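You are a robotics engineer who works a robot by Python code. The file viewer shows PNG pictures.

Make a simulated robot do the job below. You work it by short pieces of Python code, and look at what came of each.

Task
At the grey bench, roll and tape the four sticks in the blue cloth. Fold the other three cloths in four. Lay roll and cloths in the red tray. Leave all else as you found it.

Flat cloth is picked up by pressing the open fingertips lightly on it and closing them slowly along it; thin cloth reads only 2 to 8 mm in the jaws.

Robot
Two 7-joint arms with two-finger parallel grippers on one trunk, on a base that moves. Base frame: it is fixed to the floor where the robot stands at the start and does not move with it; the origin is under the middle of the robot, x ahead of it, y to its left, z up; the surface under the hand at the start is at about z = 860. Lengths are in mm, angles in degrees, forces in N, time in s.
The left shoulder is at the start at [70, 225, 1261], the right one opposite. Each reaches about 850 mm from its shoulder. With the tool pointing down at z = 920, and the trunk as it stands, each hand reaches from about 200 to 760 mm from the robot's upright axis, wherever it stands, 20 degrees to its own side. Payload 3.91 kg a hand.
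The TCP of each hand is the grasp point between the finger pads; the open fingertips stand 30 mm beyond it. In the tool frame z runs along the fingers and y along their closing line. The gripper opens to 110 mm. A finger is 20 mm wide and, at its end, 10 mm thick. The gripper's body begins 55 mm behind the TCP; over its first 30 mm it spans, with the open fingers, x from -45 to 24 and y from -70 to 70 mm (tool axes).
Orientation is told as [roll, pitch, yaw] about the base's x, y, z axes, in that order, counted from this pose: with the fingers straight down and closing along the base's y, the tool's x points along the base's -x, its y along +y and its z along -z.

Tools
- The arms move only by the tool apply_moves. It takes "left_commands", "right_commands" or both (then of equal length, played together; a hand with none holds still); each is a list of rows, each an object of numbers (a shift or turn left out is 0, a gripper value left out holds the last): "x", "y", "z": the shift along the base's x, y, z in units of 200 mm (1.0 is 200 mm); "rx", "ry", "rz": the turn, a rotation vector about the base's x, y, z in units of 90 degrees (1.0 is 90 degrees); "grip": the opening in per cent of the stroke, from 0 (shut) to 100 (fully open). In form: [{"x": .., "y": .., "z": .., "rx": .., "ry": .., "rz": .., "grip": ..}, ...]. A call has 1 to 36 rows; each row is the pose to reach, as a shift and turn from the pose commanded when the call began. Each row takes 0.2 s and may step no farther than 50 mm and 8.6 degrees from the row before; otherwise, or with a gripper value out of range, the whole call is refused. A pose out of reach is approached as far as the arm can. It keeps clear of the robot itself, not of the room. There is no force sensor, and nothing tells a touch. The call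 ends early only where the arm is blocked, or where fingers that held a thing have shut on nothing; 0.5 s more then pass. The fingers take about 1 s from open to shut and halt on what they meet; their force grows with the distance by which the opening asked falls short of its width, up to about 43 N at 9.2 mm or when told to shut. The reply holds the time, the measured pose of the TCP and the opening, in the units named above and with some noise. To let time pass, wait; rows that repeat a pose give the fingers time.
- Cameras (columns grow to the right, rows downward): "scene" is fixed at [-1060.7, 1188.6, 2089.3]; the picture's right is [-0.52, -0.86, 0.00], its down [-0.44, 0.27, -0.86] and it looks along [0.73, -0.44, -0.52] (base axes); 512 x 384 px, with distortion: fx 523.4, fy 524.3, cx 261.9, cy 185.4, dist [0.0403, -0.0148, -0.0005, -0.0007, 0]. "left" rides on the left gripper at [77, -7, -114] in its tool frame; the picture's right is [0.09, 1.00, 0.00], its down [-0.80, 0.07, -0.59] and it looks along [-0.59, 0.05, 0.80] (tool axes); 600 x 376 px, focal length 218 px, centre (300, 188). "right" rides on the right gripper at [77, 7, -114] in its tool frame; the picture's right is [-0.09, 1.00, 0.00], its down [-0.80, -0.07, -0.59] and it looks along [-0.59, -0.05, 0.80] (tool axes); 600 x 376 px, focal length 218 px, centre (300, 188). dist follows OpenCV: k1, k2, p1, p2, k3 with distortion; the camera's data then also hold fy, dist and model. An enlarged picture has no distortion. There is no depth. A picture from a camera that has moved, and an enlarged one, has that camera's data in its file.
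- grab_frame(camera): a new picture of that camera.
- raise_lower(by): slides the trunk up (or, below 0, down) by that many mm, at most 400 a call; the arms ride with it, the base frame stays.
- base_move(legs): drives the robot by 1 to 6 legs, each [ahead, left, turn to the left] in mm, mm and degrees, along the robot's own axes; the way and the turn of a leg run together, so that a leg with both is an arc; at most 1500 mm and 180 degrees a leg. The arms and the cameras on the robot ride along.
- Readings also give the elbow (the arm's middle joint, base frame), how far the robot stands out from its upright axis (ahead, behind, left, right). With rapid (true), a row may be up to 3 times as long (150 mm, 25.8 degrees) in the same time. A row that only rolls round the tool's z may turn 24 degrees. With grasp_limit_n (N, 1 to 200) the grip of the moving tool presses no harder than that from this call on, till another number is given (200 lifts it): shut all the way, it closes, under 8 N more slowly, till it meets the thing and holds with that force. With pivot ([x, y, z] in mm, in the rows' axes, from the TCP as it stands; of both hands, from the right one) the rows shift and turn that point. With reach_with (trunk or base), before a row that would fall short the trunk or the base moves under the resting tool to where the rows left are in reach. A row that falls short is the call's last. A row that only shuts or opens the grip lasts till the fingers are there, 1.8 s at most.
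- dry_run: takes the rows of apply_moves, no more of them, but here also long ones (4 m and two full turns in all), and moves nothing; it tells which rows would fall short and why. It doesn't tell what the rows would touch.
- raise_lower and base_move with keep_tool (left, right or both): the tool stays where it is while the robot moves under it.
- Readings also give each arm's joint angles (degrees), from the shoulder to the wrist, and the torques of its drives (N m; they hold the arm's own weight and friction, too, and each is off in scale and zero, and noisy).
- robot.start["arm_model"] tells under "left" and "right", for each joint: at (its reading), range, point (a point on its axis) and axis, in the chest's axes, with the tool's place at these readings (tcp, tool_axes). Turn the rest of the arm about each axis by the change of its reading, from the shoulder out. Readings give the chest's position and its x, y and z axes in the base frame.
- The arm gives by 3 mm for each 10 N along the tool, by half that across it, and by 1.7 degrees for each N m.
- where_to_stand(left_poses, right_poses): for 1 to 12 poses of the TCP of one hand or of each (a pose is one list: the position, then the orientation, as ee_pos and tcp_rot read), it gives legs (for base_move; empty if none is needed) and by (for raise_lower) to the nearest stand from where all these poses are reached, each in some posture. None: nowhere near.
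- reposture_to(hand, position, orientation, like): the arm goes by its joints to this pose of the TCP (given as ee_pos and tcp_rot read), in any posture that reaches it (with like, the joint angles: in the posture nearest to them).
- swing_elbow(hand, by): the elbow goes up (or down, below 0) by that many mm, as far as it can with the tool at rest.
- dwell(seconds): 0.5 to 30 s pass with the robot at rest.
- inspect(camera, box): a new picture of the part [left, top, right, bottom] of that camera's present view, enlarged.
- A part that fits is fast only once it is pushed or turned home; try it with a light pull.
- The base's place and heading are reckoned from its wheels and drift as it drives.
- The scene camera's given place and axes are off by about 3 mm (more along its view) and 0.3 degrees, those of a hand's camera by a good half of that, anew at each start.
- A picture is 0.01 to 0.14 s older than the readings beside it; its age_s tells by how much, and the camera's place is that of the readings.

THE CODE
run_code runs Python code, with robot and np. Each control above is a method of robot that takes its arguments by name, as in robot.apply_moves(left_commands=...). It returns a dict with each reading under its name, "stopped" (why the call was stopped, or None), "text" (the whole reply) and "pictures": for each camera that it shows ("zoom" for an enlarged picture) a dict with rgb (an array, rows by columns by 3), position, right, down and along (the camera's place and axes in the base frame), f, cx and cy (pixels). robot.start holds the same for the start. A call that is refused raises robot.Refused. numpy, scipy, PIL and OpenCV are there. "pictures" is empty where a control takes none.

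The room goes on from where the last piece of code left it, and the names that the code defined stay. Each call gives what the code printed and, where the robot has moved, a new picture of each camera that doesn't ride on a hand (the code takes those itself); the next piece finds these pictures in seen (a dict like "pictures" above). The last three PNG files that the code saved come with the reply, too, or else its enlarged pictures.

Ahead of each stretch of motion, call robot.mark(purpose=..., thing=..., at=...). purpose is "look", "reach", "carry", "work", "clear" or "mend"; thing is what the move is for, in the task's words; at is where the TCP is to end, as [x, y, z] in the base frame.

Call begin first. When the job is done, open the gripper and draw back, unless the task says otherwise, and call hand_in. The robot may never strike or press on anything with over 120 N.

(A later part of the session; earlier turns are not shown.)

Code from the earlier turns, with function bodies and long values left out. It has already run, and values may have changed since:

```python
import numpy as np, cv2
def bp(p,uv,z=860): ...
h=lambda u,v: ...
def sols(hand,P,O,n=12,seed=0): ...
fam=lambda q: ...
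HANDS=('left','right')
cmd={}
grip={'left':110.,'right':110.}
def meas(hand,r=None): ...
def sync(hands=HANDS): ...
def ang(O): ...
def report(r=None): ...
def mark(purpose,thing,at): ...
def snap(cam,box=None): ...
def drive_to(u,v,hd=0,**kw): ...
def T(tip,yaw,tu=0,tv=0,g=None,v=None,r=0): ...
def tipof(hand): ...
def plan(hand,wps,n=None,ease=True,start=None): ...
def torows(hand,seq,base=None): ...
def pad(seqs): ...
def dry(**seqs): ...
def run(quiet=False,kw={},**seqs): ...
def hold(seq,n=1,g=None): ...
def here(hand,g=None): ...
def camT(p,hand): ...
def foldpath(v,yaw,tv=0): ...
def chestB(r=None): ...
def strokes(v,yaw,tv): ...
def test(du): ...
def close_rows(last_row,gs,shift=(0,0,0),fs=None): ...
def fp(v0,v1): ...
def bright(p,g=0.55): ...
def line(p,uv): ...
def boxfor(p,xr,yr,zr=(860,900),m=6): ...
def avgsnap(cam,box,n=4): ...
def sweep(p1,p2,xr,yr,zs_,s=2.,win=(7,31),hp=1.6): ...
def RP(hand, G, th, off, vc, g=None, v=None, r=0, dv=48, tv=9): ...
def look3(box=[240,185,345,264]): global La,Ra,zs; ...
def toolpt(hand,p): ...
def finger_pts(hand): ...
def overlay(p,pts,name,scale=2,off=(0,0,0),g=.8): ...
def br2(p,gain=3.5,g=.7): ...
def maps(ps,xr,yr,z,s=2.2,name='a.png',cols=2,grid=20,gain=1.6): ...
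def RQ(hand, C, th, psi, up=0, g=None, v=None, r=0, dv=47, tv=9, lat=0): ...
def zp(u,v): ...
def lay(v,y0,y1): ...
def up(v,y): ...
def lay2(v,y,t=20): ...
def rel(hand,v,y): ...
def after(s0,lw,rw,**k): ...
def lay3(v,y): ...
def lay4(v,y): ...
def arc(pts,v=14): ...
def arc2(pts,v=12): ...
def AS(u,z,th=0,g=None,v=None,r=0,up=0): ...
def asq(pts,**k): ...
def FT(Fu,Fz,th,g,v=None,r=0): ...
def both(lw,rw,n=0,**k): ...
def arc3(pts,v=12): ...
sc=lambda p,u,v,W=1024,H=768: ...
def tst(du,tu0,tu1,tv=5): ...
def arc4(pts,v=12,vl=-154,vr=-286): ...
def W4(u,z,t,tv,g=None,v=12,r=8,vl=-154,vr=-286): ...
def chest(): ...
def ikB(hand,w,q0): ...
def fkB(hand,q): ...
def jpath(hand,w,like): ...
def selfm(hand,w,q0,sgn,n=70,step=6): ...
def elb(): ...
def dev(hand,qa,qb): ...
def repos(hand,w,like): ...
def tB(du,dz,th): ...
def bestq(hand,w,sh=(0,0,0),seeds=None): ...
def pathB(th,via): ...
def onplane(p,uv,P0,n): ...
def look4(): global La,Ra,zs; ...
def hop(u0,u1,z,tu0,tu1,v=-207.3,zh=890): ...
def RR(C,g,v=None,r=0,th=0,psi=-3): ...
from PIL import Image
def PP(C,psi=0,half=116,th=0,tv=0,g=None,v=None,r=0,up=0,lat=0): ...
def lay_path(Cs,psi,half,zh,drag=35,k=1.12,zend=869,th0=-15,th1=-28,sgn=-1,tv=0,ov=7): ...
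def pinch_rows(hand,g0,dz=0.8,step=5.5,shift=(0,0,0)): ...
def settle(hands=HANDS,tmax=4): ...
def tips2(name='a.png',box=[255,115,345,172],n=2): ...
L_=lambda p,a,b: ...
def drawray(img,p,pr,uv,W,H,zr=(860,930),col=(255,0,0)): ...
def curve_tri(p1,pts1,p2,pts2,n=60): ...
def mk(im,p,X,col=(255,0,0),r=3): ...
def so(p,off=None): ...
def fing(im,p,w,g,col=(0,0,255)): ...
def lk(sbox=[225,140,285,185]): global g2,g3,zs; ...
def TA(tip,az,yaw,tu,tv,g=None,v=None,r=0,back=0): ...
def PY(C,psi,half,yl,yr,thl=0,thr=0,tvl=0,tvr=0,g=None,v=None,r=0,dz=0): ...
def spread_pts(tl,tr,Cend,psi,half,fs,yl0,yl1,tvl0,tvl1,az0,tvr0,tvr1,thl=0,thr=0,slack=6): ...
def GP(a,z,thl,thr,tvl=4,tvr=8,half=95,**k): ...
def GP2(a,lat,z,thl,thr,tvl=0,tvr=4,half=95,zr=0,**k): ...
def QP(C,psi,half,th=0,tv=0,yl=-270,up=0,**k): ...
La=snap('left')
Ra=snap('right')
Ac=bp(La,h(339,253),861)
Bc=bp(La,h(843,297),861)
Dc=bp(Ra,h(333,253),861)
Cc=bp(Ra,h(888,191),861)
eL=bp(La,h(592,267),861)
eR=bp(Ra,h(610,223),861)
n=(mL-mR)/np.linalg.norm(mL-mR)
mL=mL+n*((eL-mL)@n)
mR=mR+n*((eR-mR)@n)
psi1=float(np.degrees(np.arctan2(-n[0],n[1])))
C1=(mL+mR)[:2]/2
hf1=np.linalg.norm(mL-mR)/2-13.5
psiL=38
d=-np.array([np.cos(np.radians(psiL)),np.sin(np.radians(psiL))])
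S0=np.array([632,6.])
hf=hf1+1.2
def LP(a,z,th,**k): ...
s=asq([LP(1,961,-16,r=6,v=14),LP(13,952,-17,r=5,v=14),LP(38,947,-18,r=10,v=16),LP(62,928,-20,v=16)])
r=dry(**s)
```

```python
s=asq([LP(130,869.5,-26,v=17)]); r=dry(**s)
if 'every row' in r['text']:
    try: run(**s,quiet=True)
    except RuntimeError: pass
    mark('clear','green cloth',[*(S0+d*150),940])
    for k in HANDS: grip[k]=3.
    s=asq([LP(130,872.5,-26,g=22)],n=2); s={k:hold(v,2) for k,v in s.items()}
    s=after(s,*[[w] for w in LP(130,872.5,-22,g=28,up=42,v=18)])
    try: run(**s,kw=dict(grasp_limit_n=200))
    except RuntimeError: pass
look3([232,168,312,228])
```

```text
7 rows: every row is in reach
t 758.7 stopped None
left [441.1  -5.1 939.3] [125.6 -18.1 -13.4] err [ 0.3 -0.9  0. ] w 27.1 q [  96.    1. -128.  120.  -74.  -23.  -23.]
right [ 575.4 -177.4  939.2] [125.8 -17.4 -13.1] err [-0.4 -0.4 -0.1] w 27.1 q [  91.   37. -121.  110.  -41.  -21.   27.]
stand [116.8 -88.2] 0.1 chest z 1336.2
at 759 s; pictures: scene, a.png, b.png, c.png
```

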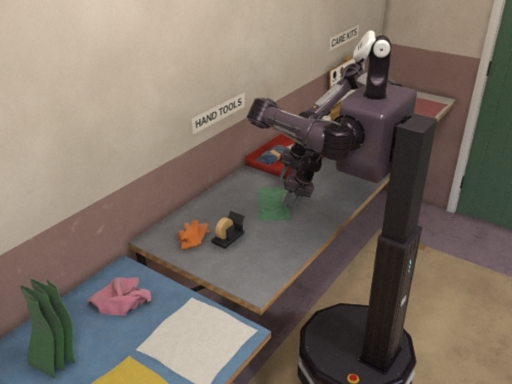

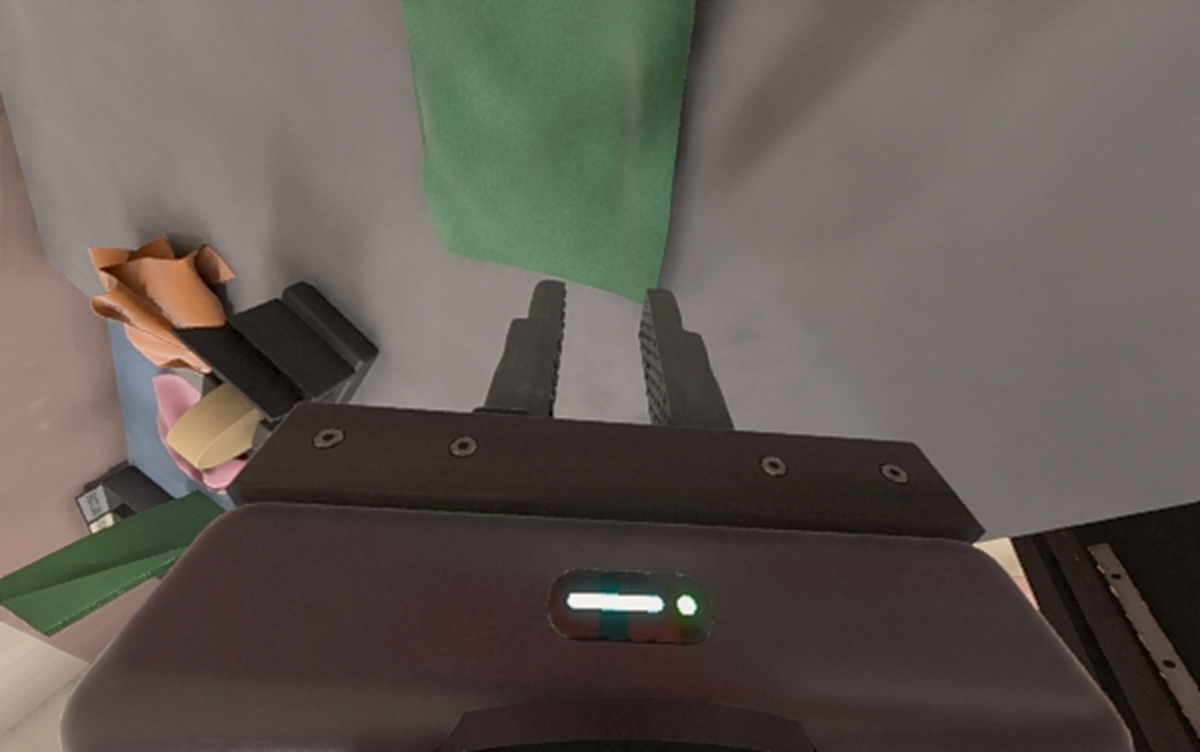

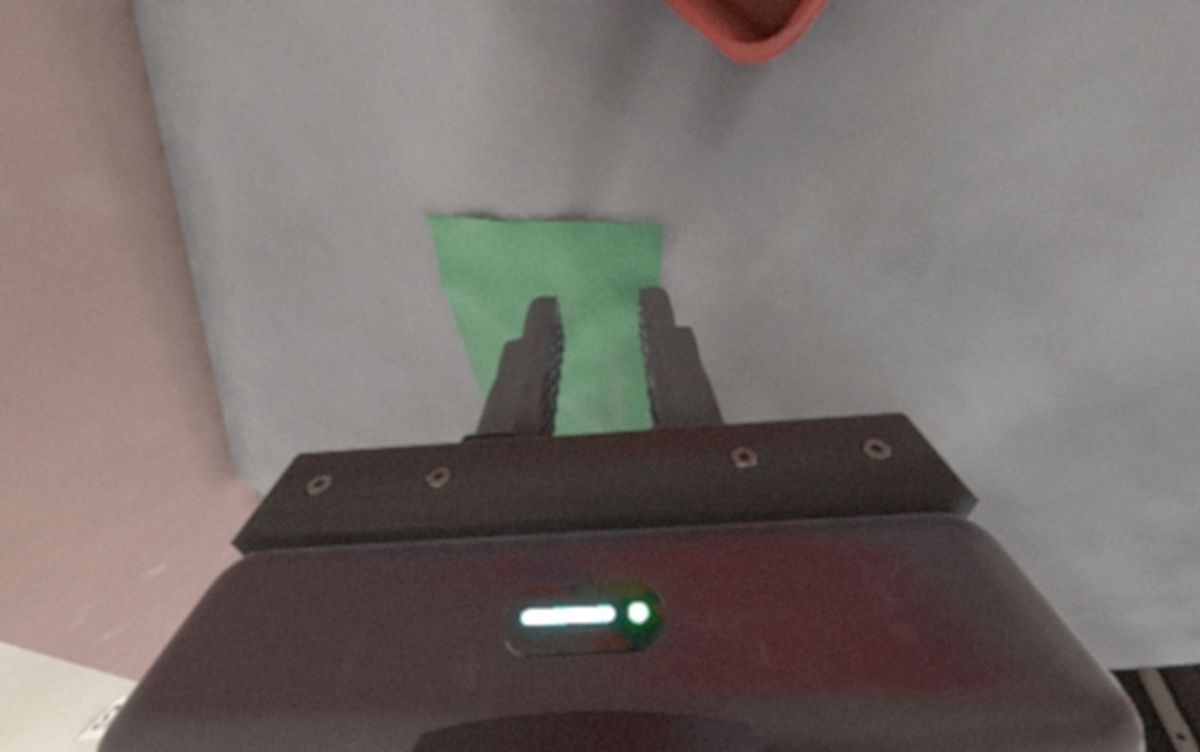

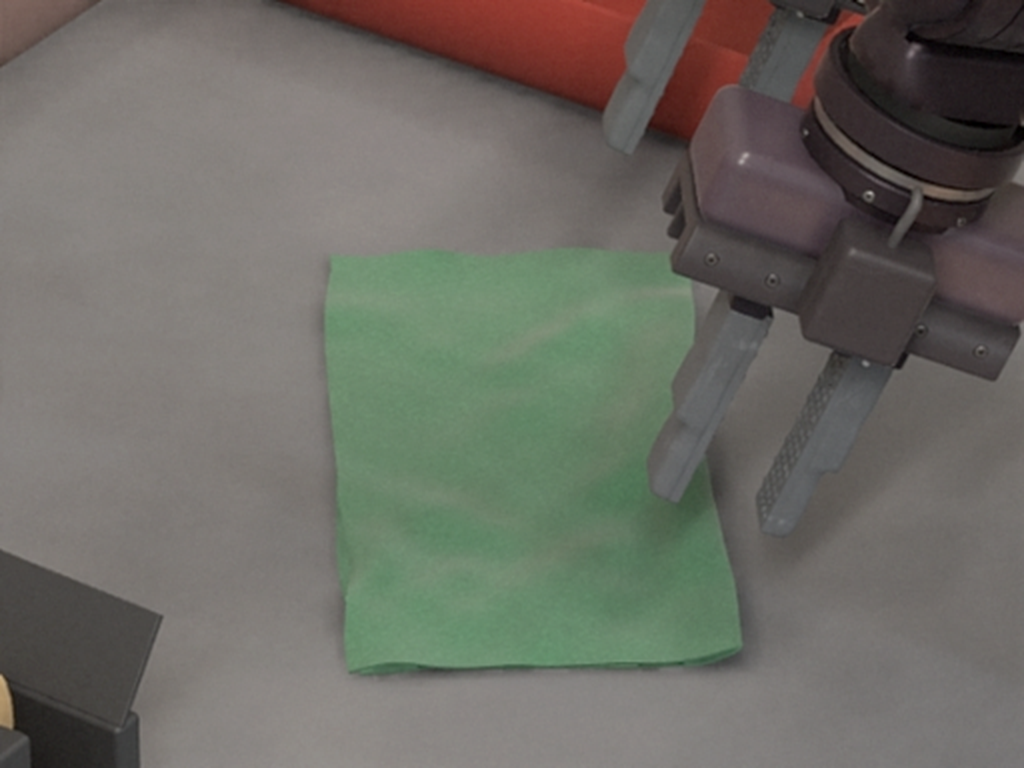

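```python
hL=bp(La,h(440,246),863); fL=bp(La,h(652,303),865); hR=bp(Ra,h(427,213),862); fR=bp(Ra,h(662,224),865)
print(hL,fL,hR,fR)
mh=(hL+hR)/2; mf=(fL+fR)/2; n=mh-mf; wd=np.linalg.norm(n[:2]); psi2=float(np.degrees(np.arctan2(-n[0],n[1]))); C2=(mh+mf)[:2]/2; print(C2,psi2,wd)
mark('reach','green cloth',[*C2,935])
Cm=C2+d*20
s=asq([PY([*Cm,928],8,105,-220,90,-9,-9,3,3,g=40,r=40),PY([*(C2+d*6),925],-25,80,-150,90,-2,-2,7,7,g=52,r=30),PY([*C2,905],psi2,48,-90,90,0,0,9.5,9.5,g=58)])
print(len(s['left'])); r=dry(**s)
if 'every row' in r['text']: run(**s)
La=snap('left'); Ra=snap('right')
Image.fromarray(bright(La,.7)).resize((1200,752),Image.LANCZOS).save('a.png'); Image.fromarray(bright(Ra,.7)).resize((1200,752),Image.LANCZOS).save('b.png')
maps([La,Ra],(410,720),(-210,110),863,s=2.2,gain=1.3,name='c.png')
```

```text
[530.4  82.  863. ] [434.1   7.4 865. ] [ 685.6 -114.8  862. ] [ 586.  -191.4  865. ]
[559.1 -54.2] -52.337929326373555 123.73984475827993
14
14 rows: every row is in reach
t 762.5 stopped None
left [601.3 -21.6 934.3] [-142.8    7.5    5.9] err [ 0.3  0.2 -0.3] w 57.8 q [  86.   20. -111.   80.  -66.    9.    9.]
right [516.9 -87.1 934.6] [37.2 -7.3 -5.6] err [-0.3 -0.5  0. ] w 57.6 q [  78.   18. -103.  102.  -69.  -22.  133.]
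stand [116.8 -88.2] 0.1 chest z 1335.9
at 763 s; pictures: scene, a.png, b.png, c.png
```

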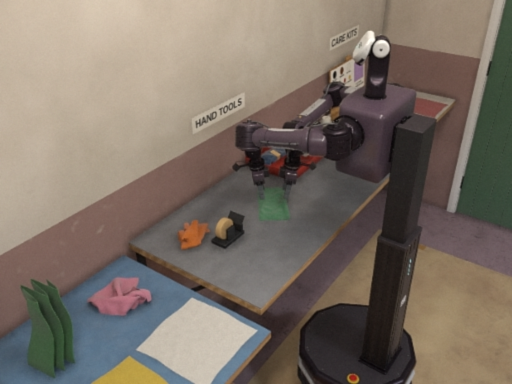

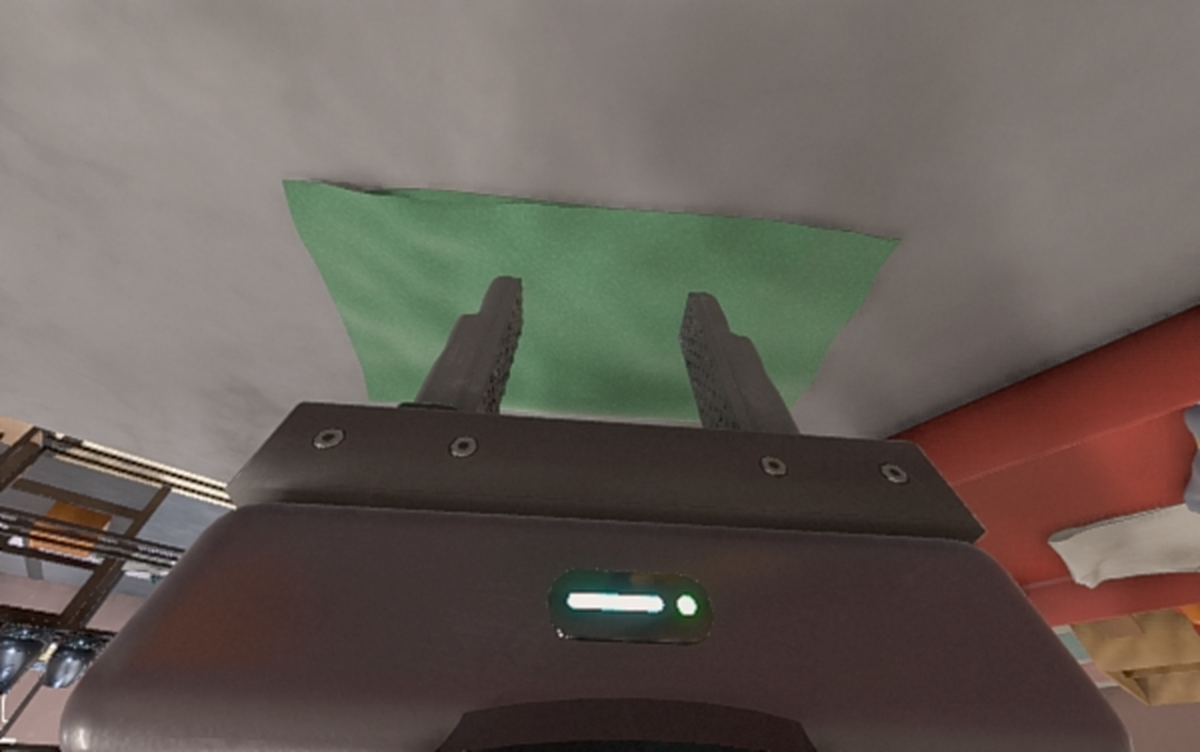

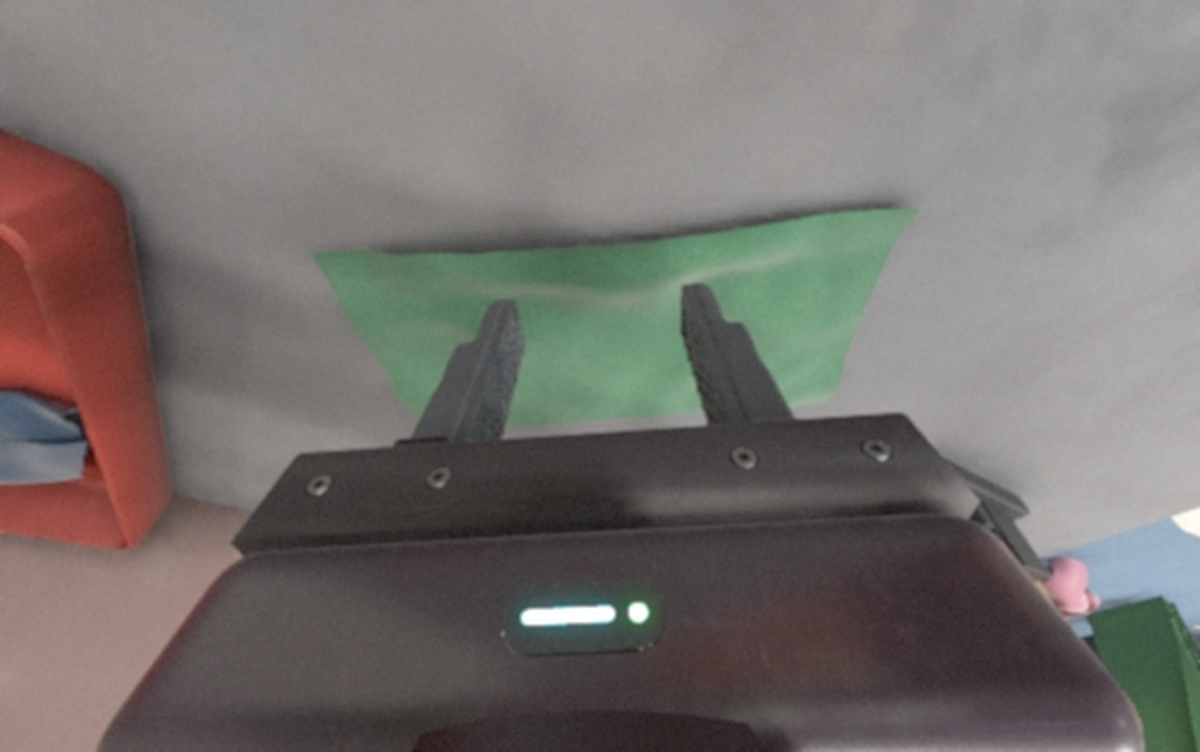

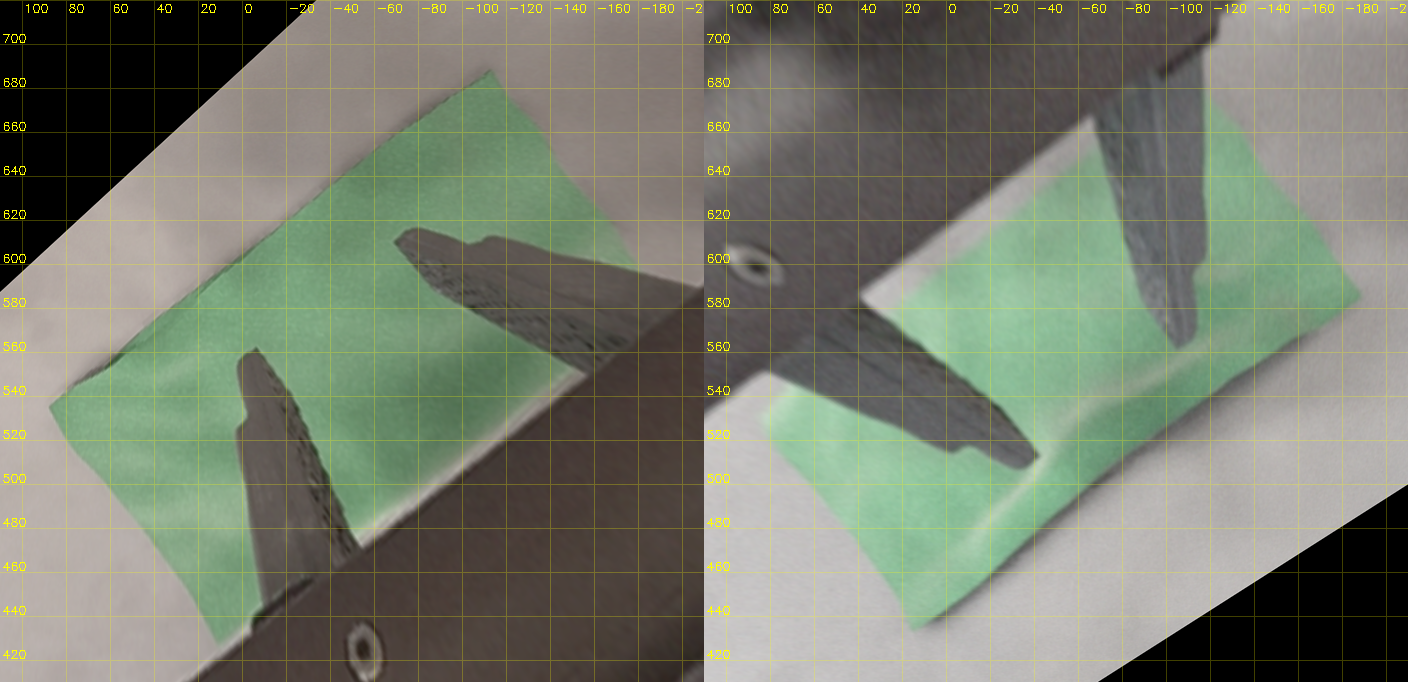

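```python
C2=np.array([562.2,-48.5]); psi2=-53.3
mark('reach','green cloth',[*C2,891])
s=asq([PP([*C2,876],psi2,47.5,0,9.5,g=58,r=4),PP([*C2,860.8],psi2,47.5,0,9.5,g=58,v=7)])
run(**s,kw=dict(grasp_limit_n=25))
mark('work','green cloth',[*C2,891])
s={k:[(cmd[k][0],cmd[k][1],g) for g in (43.,28.,14.,0.)] for k in HANDS}
try: run(**s)
except RuntimeError: pass
settle()
look3([232,168,312,228]); tips2('a.png')
maps([La,Ra],(410,720),(-210,110),863,s=2.2,gain=1.3,name='b.png')
```

```text
t 763.7 stopped None
left [605.1 -17.5 892.4] [-143.8    7.6    5.4] err [ 0.8 -0.4  2. ] w 57.8 q [  82.   18. -113.   74.  -62.    8.    4.]
right [519.5 -80.6 892.1] [36.4 -7.3 -5.4] err [-0.7 -0.7  1.7] w 57.6 q [  74.   16. -107.   95.  -63.  -23.  130.]
stand [116.8 -88.2] 0.1 chest z 1336.4
t 771.9 stopped None
left [605.1 -17.3 892.5] [-143.7    7.6    5.2] err [ 0.8 -0.1  2.1] w 2.9 q [  82.   17. -113.   74.  -63.    8.    4.]
right [520.2 -80.2 892.1] [36.3 -7.5 -5.5] err [ 0.  -0.4  1.7] w 2.9 q [  74.   16. -107.   95.  -63.  -23.  130.]
stand [116.8 -88.2] 0.1 chest z 1336.2
at 772 s; pictures: scene, c.png, a.png, b.png
```

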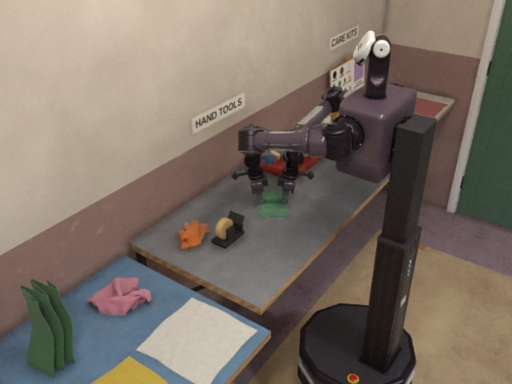

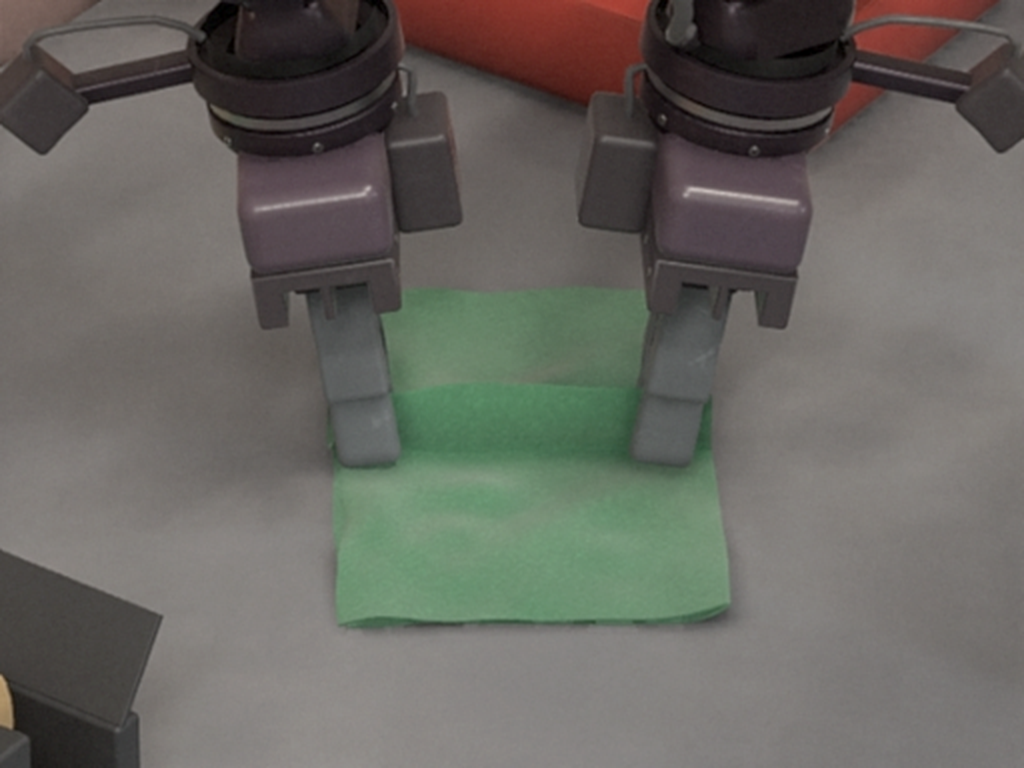

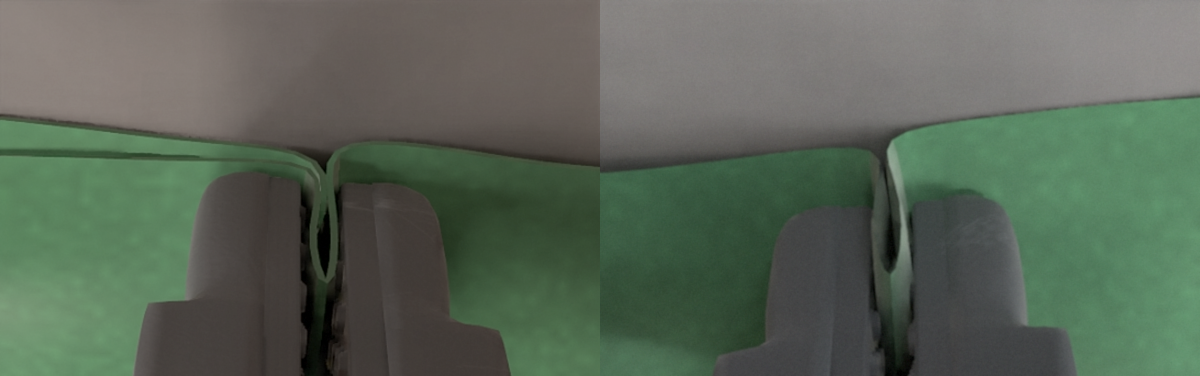

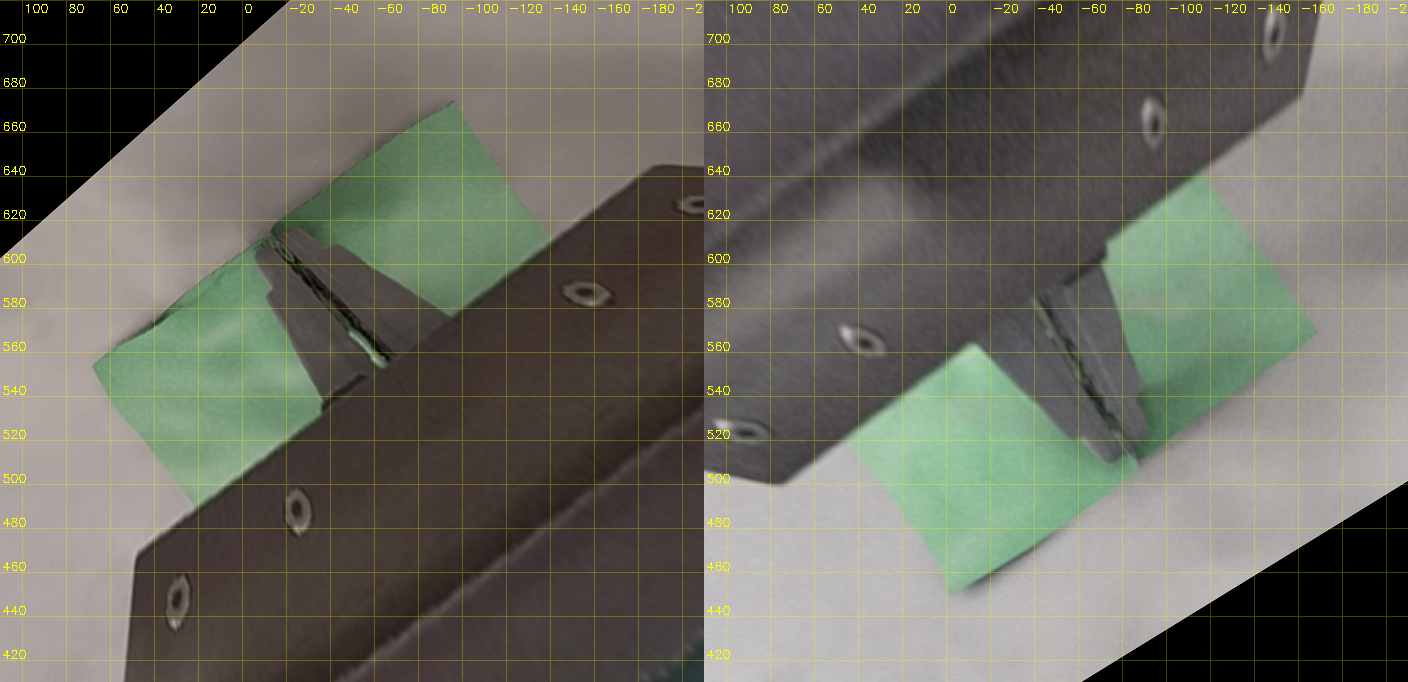

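```python
mark('carry','green cloth',[700,-322,1060])
s=asq([PP([*C2,968],psi2,47.7,0,9.5,g=0,v=22,r=20),PP([590,-100,1012],-25,47.7,-4,9.5,v=26,r=30),PY([630,-165,1030],0,47.7,-90,90,-12,-12,7,12,v=26)])
r=dry(**s)
if 'every row' in r['text']:
    try: run(**s,quiet=True)
    except RuntimeError: pass
    drive_to(175,-243)
look3([235,108,325,176])
maps([La,Ra],(570,870),(-520,-220),865,s=2.3,gain=1.0,name='a.png')
maps([La,Ra],(570,870),(-520,-220),908,s=2.3,gain=1.0,name='b.png')
```

```text
13 rows: every row is in reach
t 778.0 stopped None
left [ 679.9 -273.6 1059.1] [-90.3 -11.7   6.9] err [0. 0. 0.] w 2.9 q [ 94.  14. -98.  90. -73.  -6.  75.]
right [ 679.2 -379.1 1058.7] [ 89.7 -11.9 -11.7] err [0. 0. 0.] w 2.9 q [ 101.   44. -108.  107.  -62.   -1.   62.]
stand [ 175.5 -248.1] -0.4 chest z 1335.9
at 779 s; pictures: scene, c.png, a.png, b.png
```

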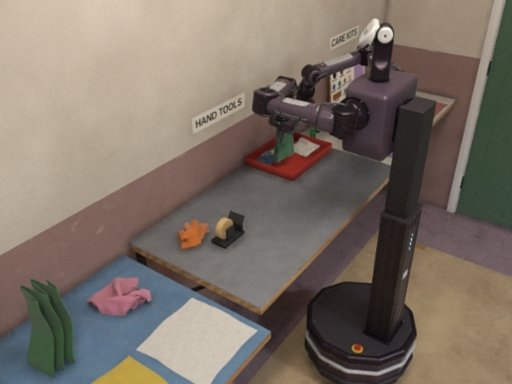

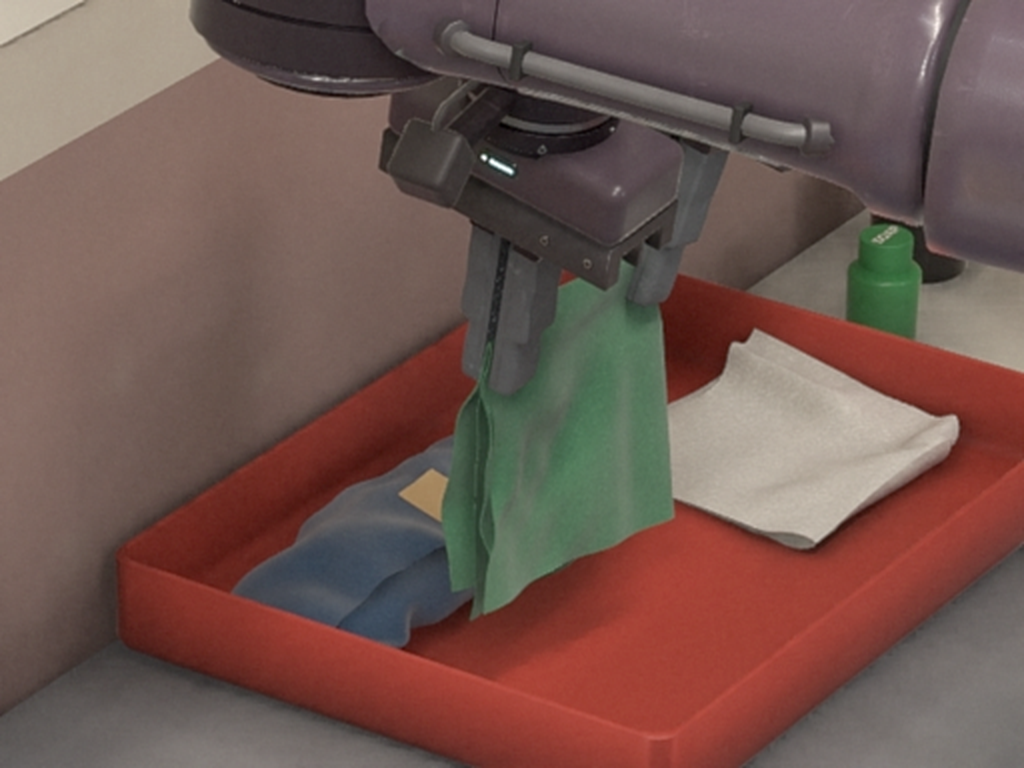

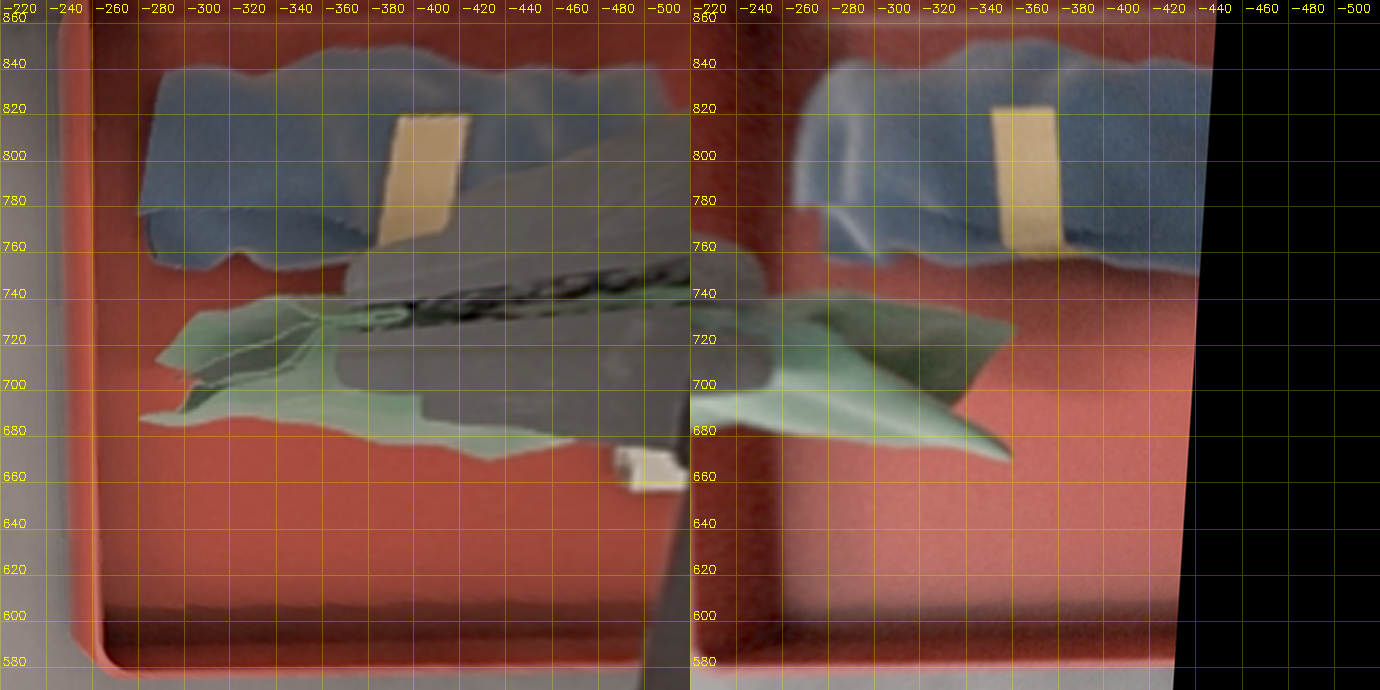

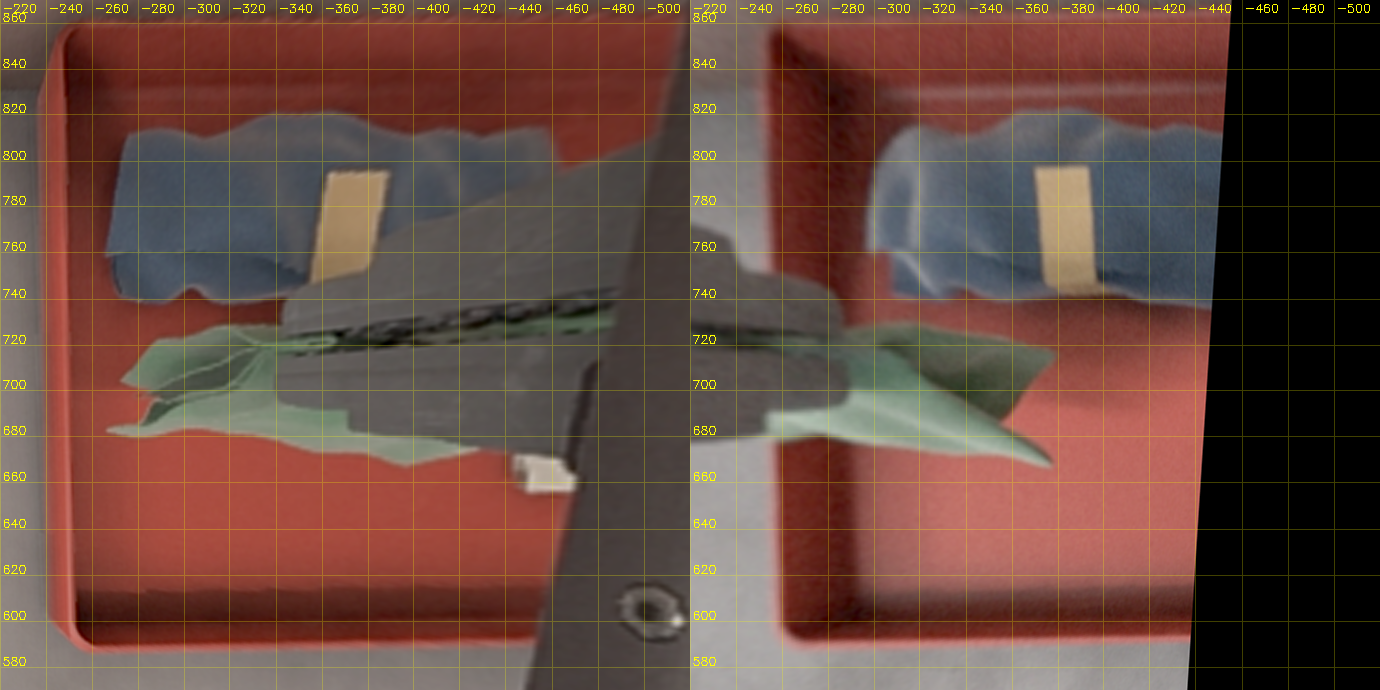

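```python
V=-325.5
def TP(u,z,th,g=None,up=0,V_=None,half=47.7,tvl=7,tvr=12,**k):
    W=PY([u,V if V_ is None else V_,z],0,half,-90,90,th,th,tvl,tvr,g=g,**k)
    for w in W: w['P']=w['P']-up*w['O'][:,2]
    return W
mark('carry','green cloth',[630,V,905])
s=asq([TP(765,1020,-24,r=20,v=26),TP(790,998,-28,r=6,v=16),TP(778,984,-28,r=6,v=12),TP(752,974,-28,r=10,v=14),TP(712,938,-26,v=15)]); r=dry(**s)
if 'every row' in r['text']:
    try: run(**s)
    except RuntimeError: pass
look3([240,120,320,180]); tips2('a.png',[215,70,385,177])
```

```text
13 rows: every row is in reach
t 782.0 stopped None
left [ 698.6 -273.1  964.6] [-89.9 -26.2   7. ] err [-0.3  1.  -0.2] w 2.9 q [  85.   14. -108.   90.  -56.  -29.   71.]
right [ 699.2 -378.8  964.5] [ 89.8 -26.3 -12.1] err [0.1 0.6 0.1] w 2.9 q [  88.   45. -115.  106.  -39.  -23.   49.]
stand [ 175.5 -247.9] -0.2 chest z 1338.3
at 782 s; pictures: scene, b.png, c.png, a.png
```

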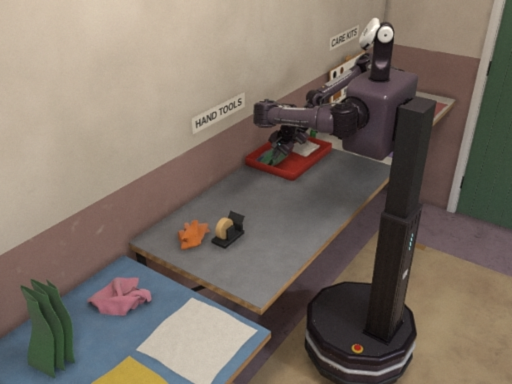

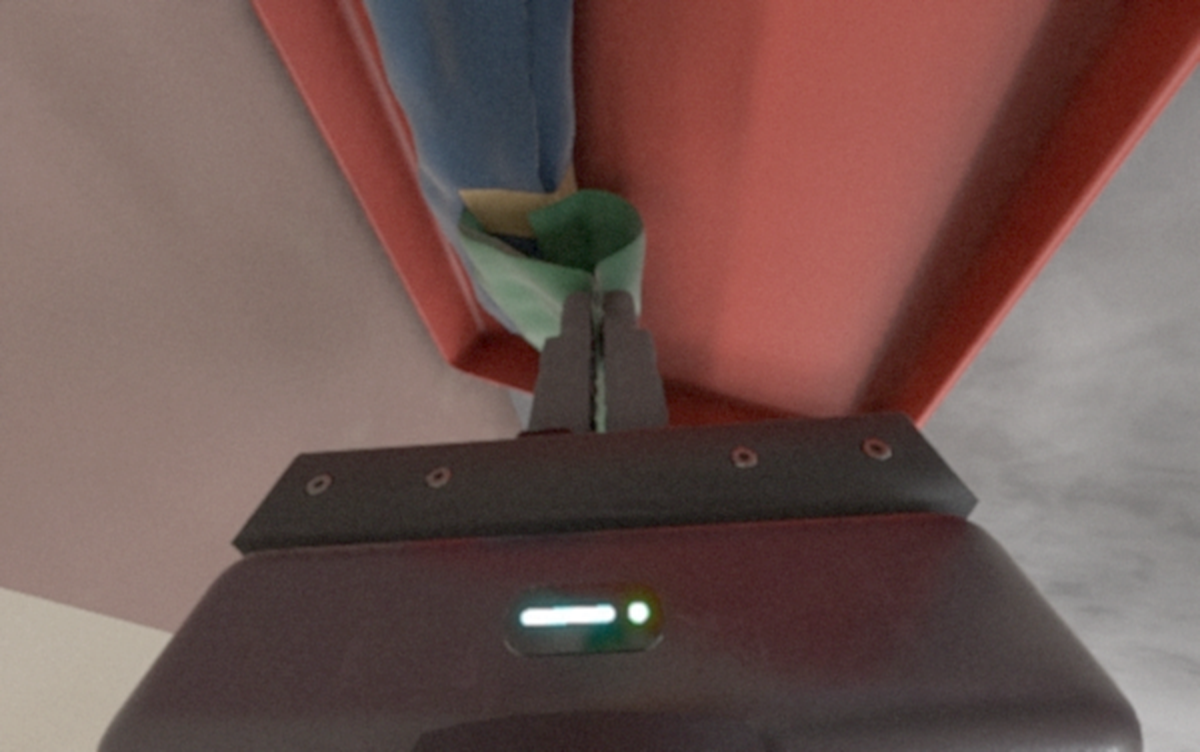

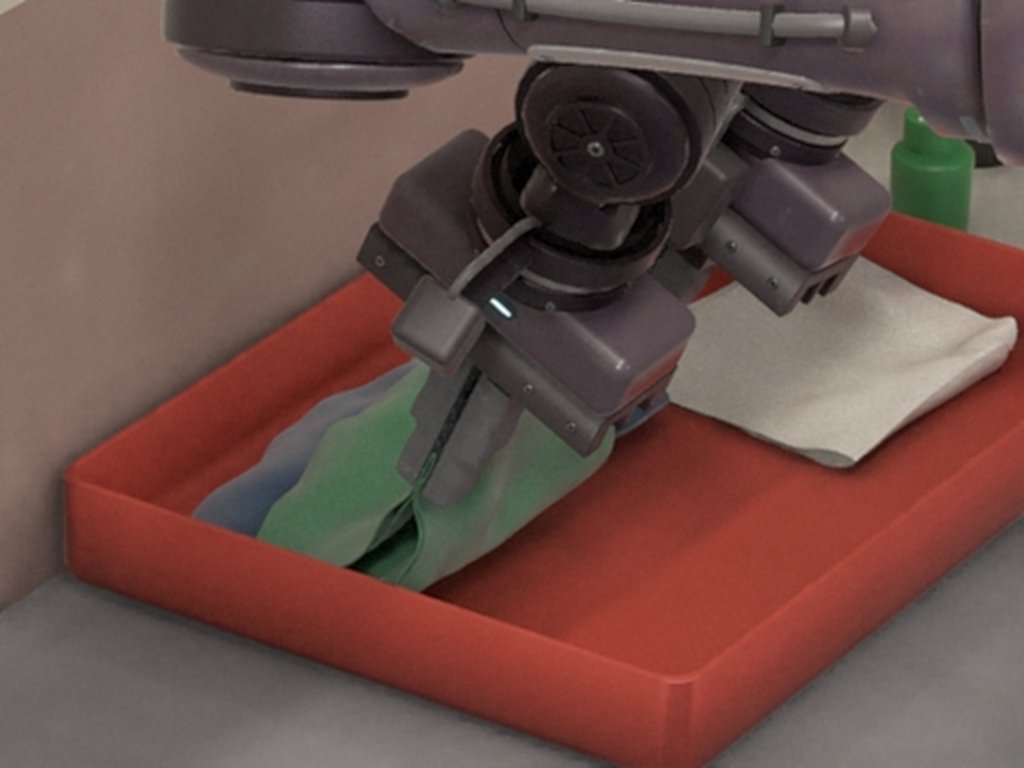

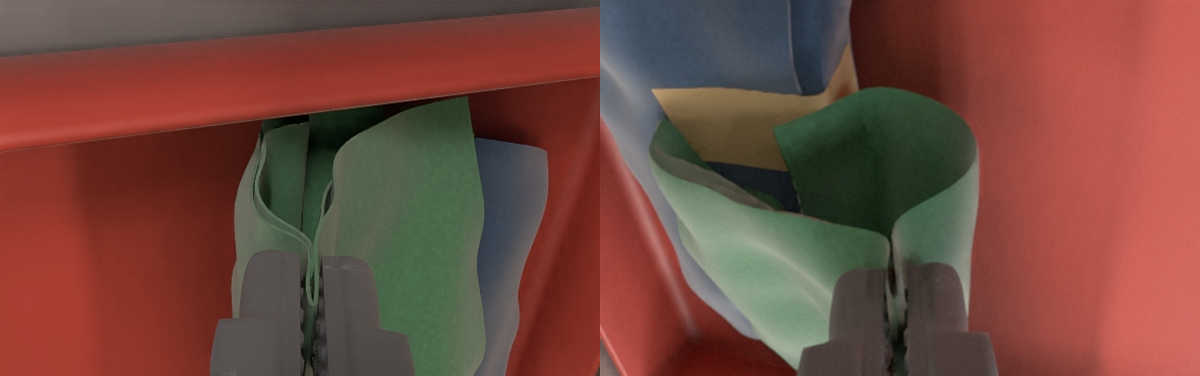

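```python
z1=avgsnap('left',[270,90,350,150],6); Image.fromarray(br2(z1,2.2,.7)).resize((1200,752),Image.LANCZOS).save('a.png')
z2=avgsnap('right',[220,85,340,165],6); Image.fromarray(br2(z2,2.0,.7)).resize((1200,752),Image.LANCZOS).save('b.png')
z3=avgsnap('scene',[256,150,284,171],8); Image.fromarray(br2(z3,2.0,.7)).resize((1024,768),Image.LANCZOS).save('c.png')
```

```text
at 782 s; pictures: a.png, b.png, c.png
```

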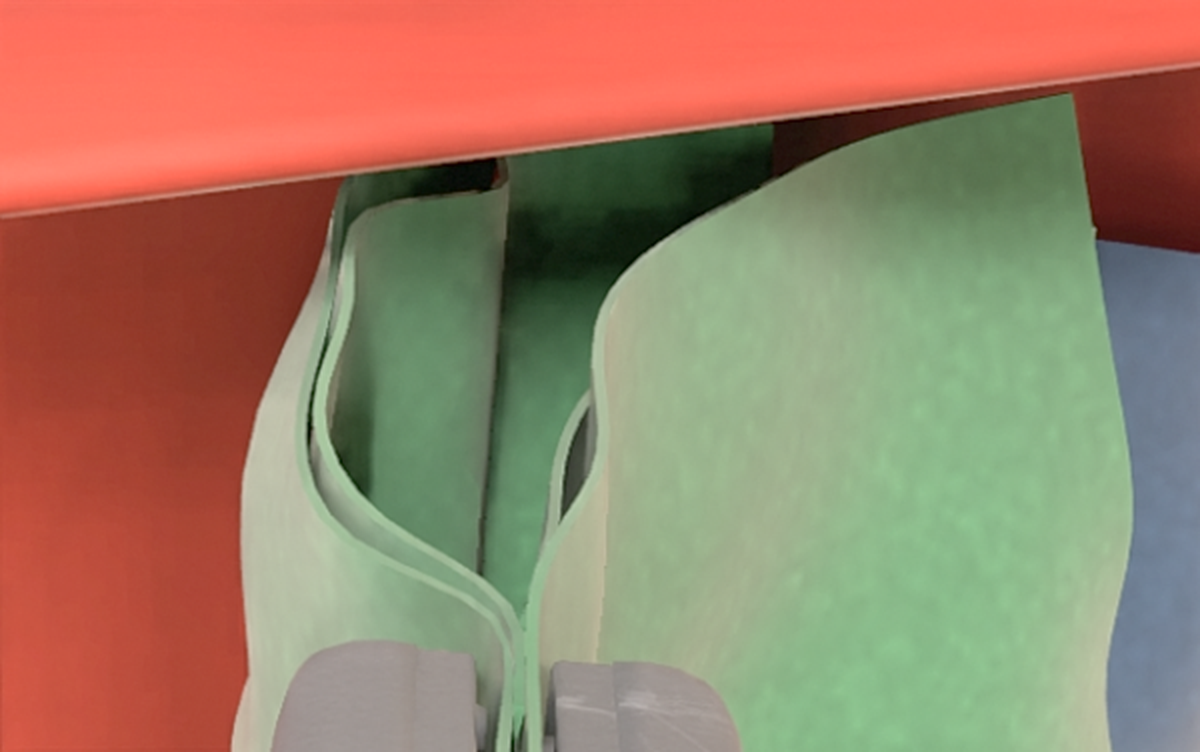

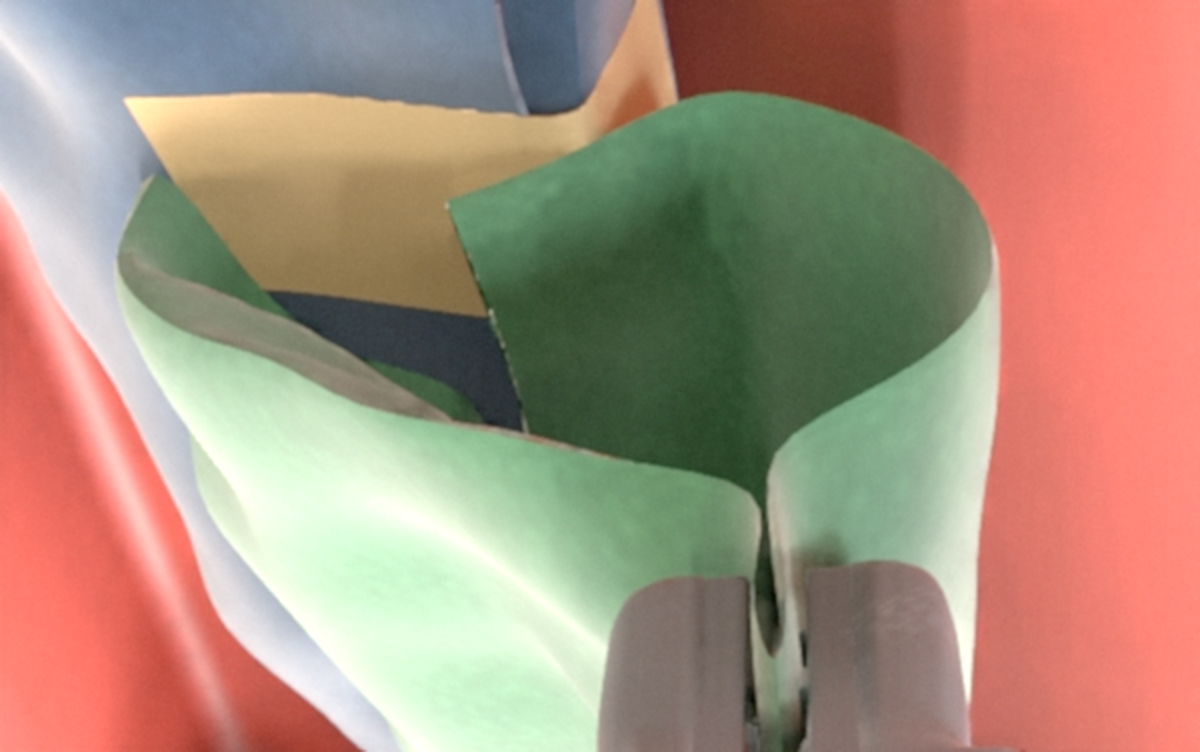

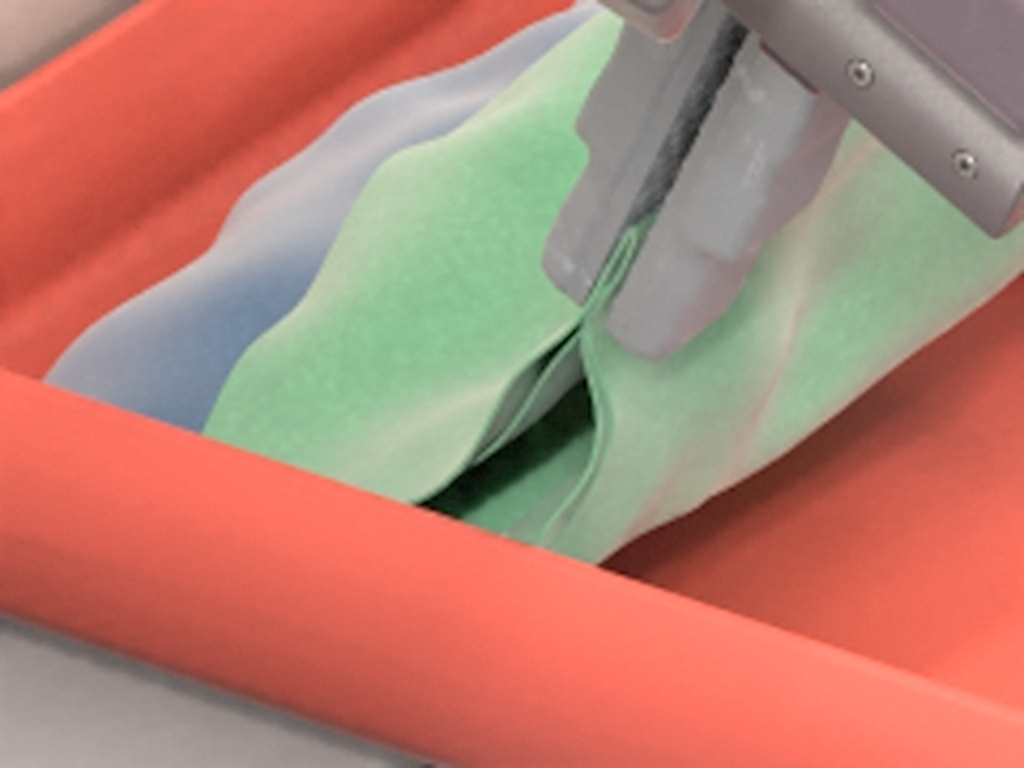

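```python
mark('mend','green cloth',[705,V,995])
s=asq([TP(722,966,-32,v=12)])
try: run(**s)
except RuntimeError: pass
z1=avgsnap('left',[260,80,360,150],5); Image.fromarray(br2(z1,2.2,.7)).resize((1200,752),Image.LANCZOS).save('a.png')
z2=avgsnap('right',[220,75,360,165],4); Image.fromarray(br2(z2,2.0,.7)).resize((1200,752),Image.LANCZOS).save('b.png')
z3=avgsnap('scene',[252,142,292,172],6); Image.fromarray(br2(z3,2.0,.7)).resize((1024,768),Image.LANCZOS).save('c.png')
```

```text
t 784.0 stopped None
left [ 706.3 -273.1  991.1] [-89.9 -31.9   7.2] err [ 0.1  1.1 -0.2] w 2.9 q [  88.   14. -109.   94.  -56.  -33.   74.]
right [ 705.9 -377.7  991.6] [ 90.  -31.9 -11.8] err [-0.6  1.8  0.7] w 2.9 q [  92.   46. -116.  110.  -38.  -27.   49.]
stand [ 175.5 -247.9] -0.2 chest z 1334.5
at 784 s; pictures: scene, a.png, b.png, c.png
```

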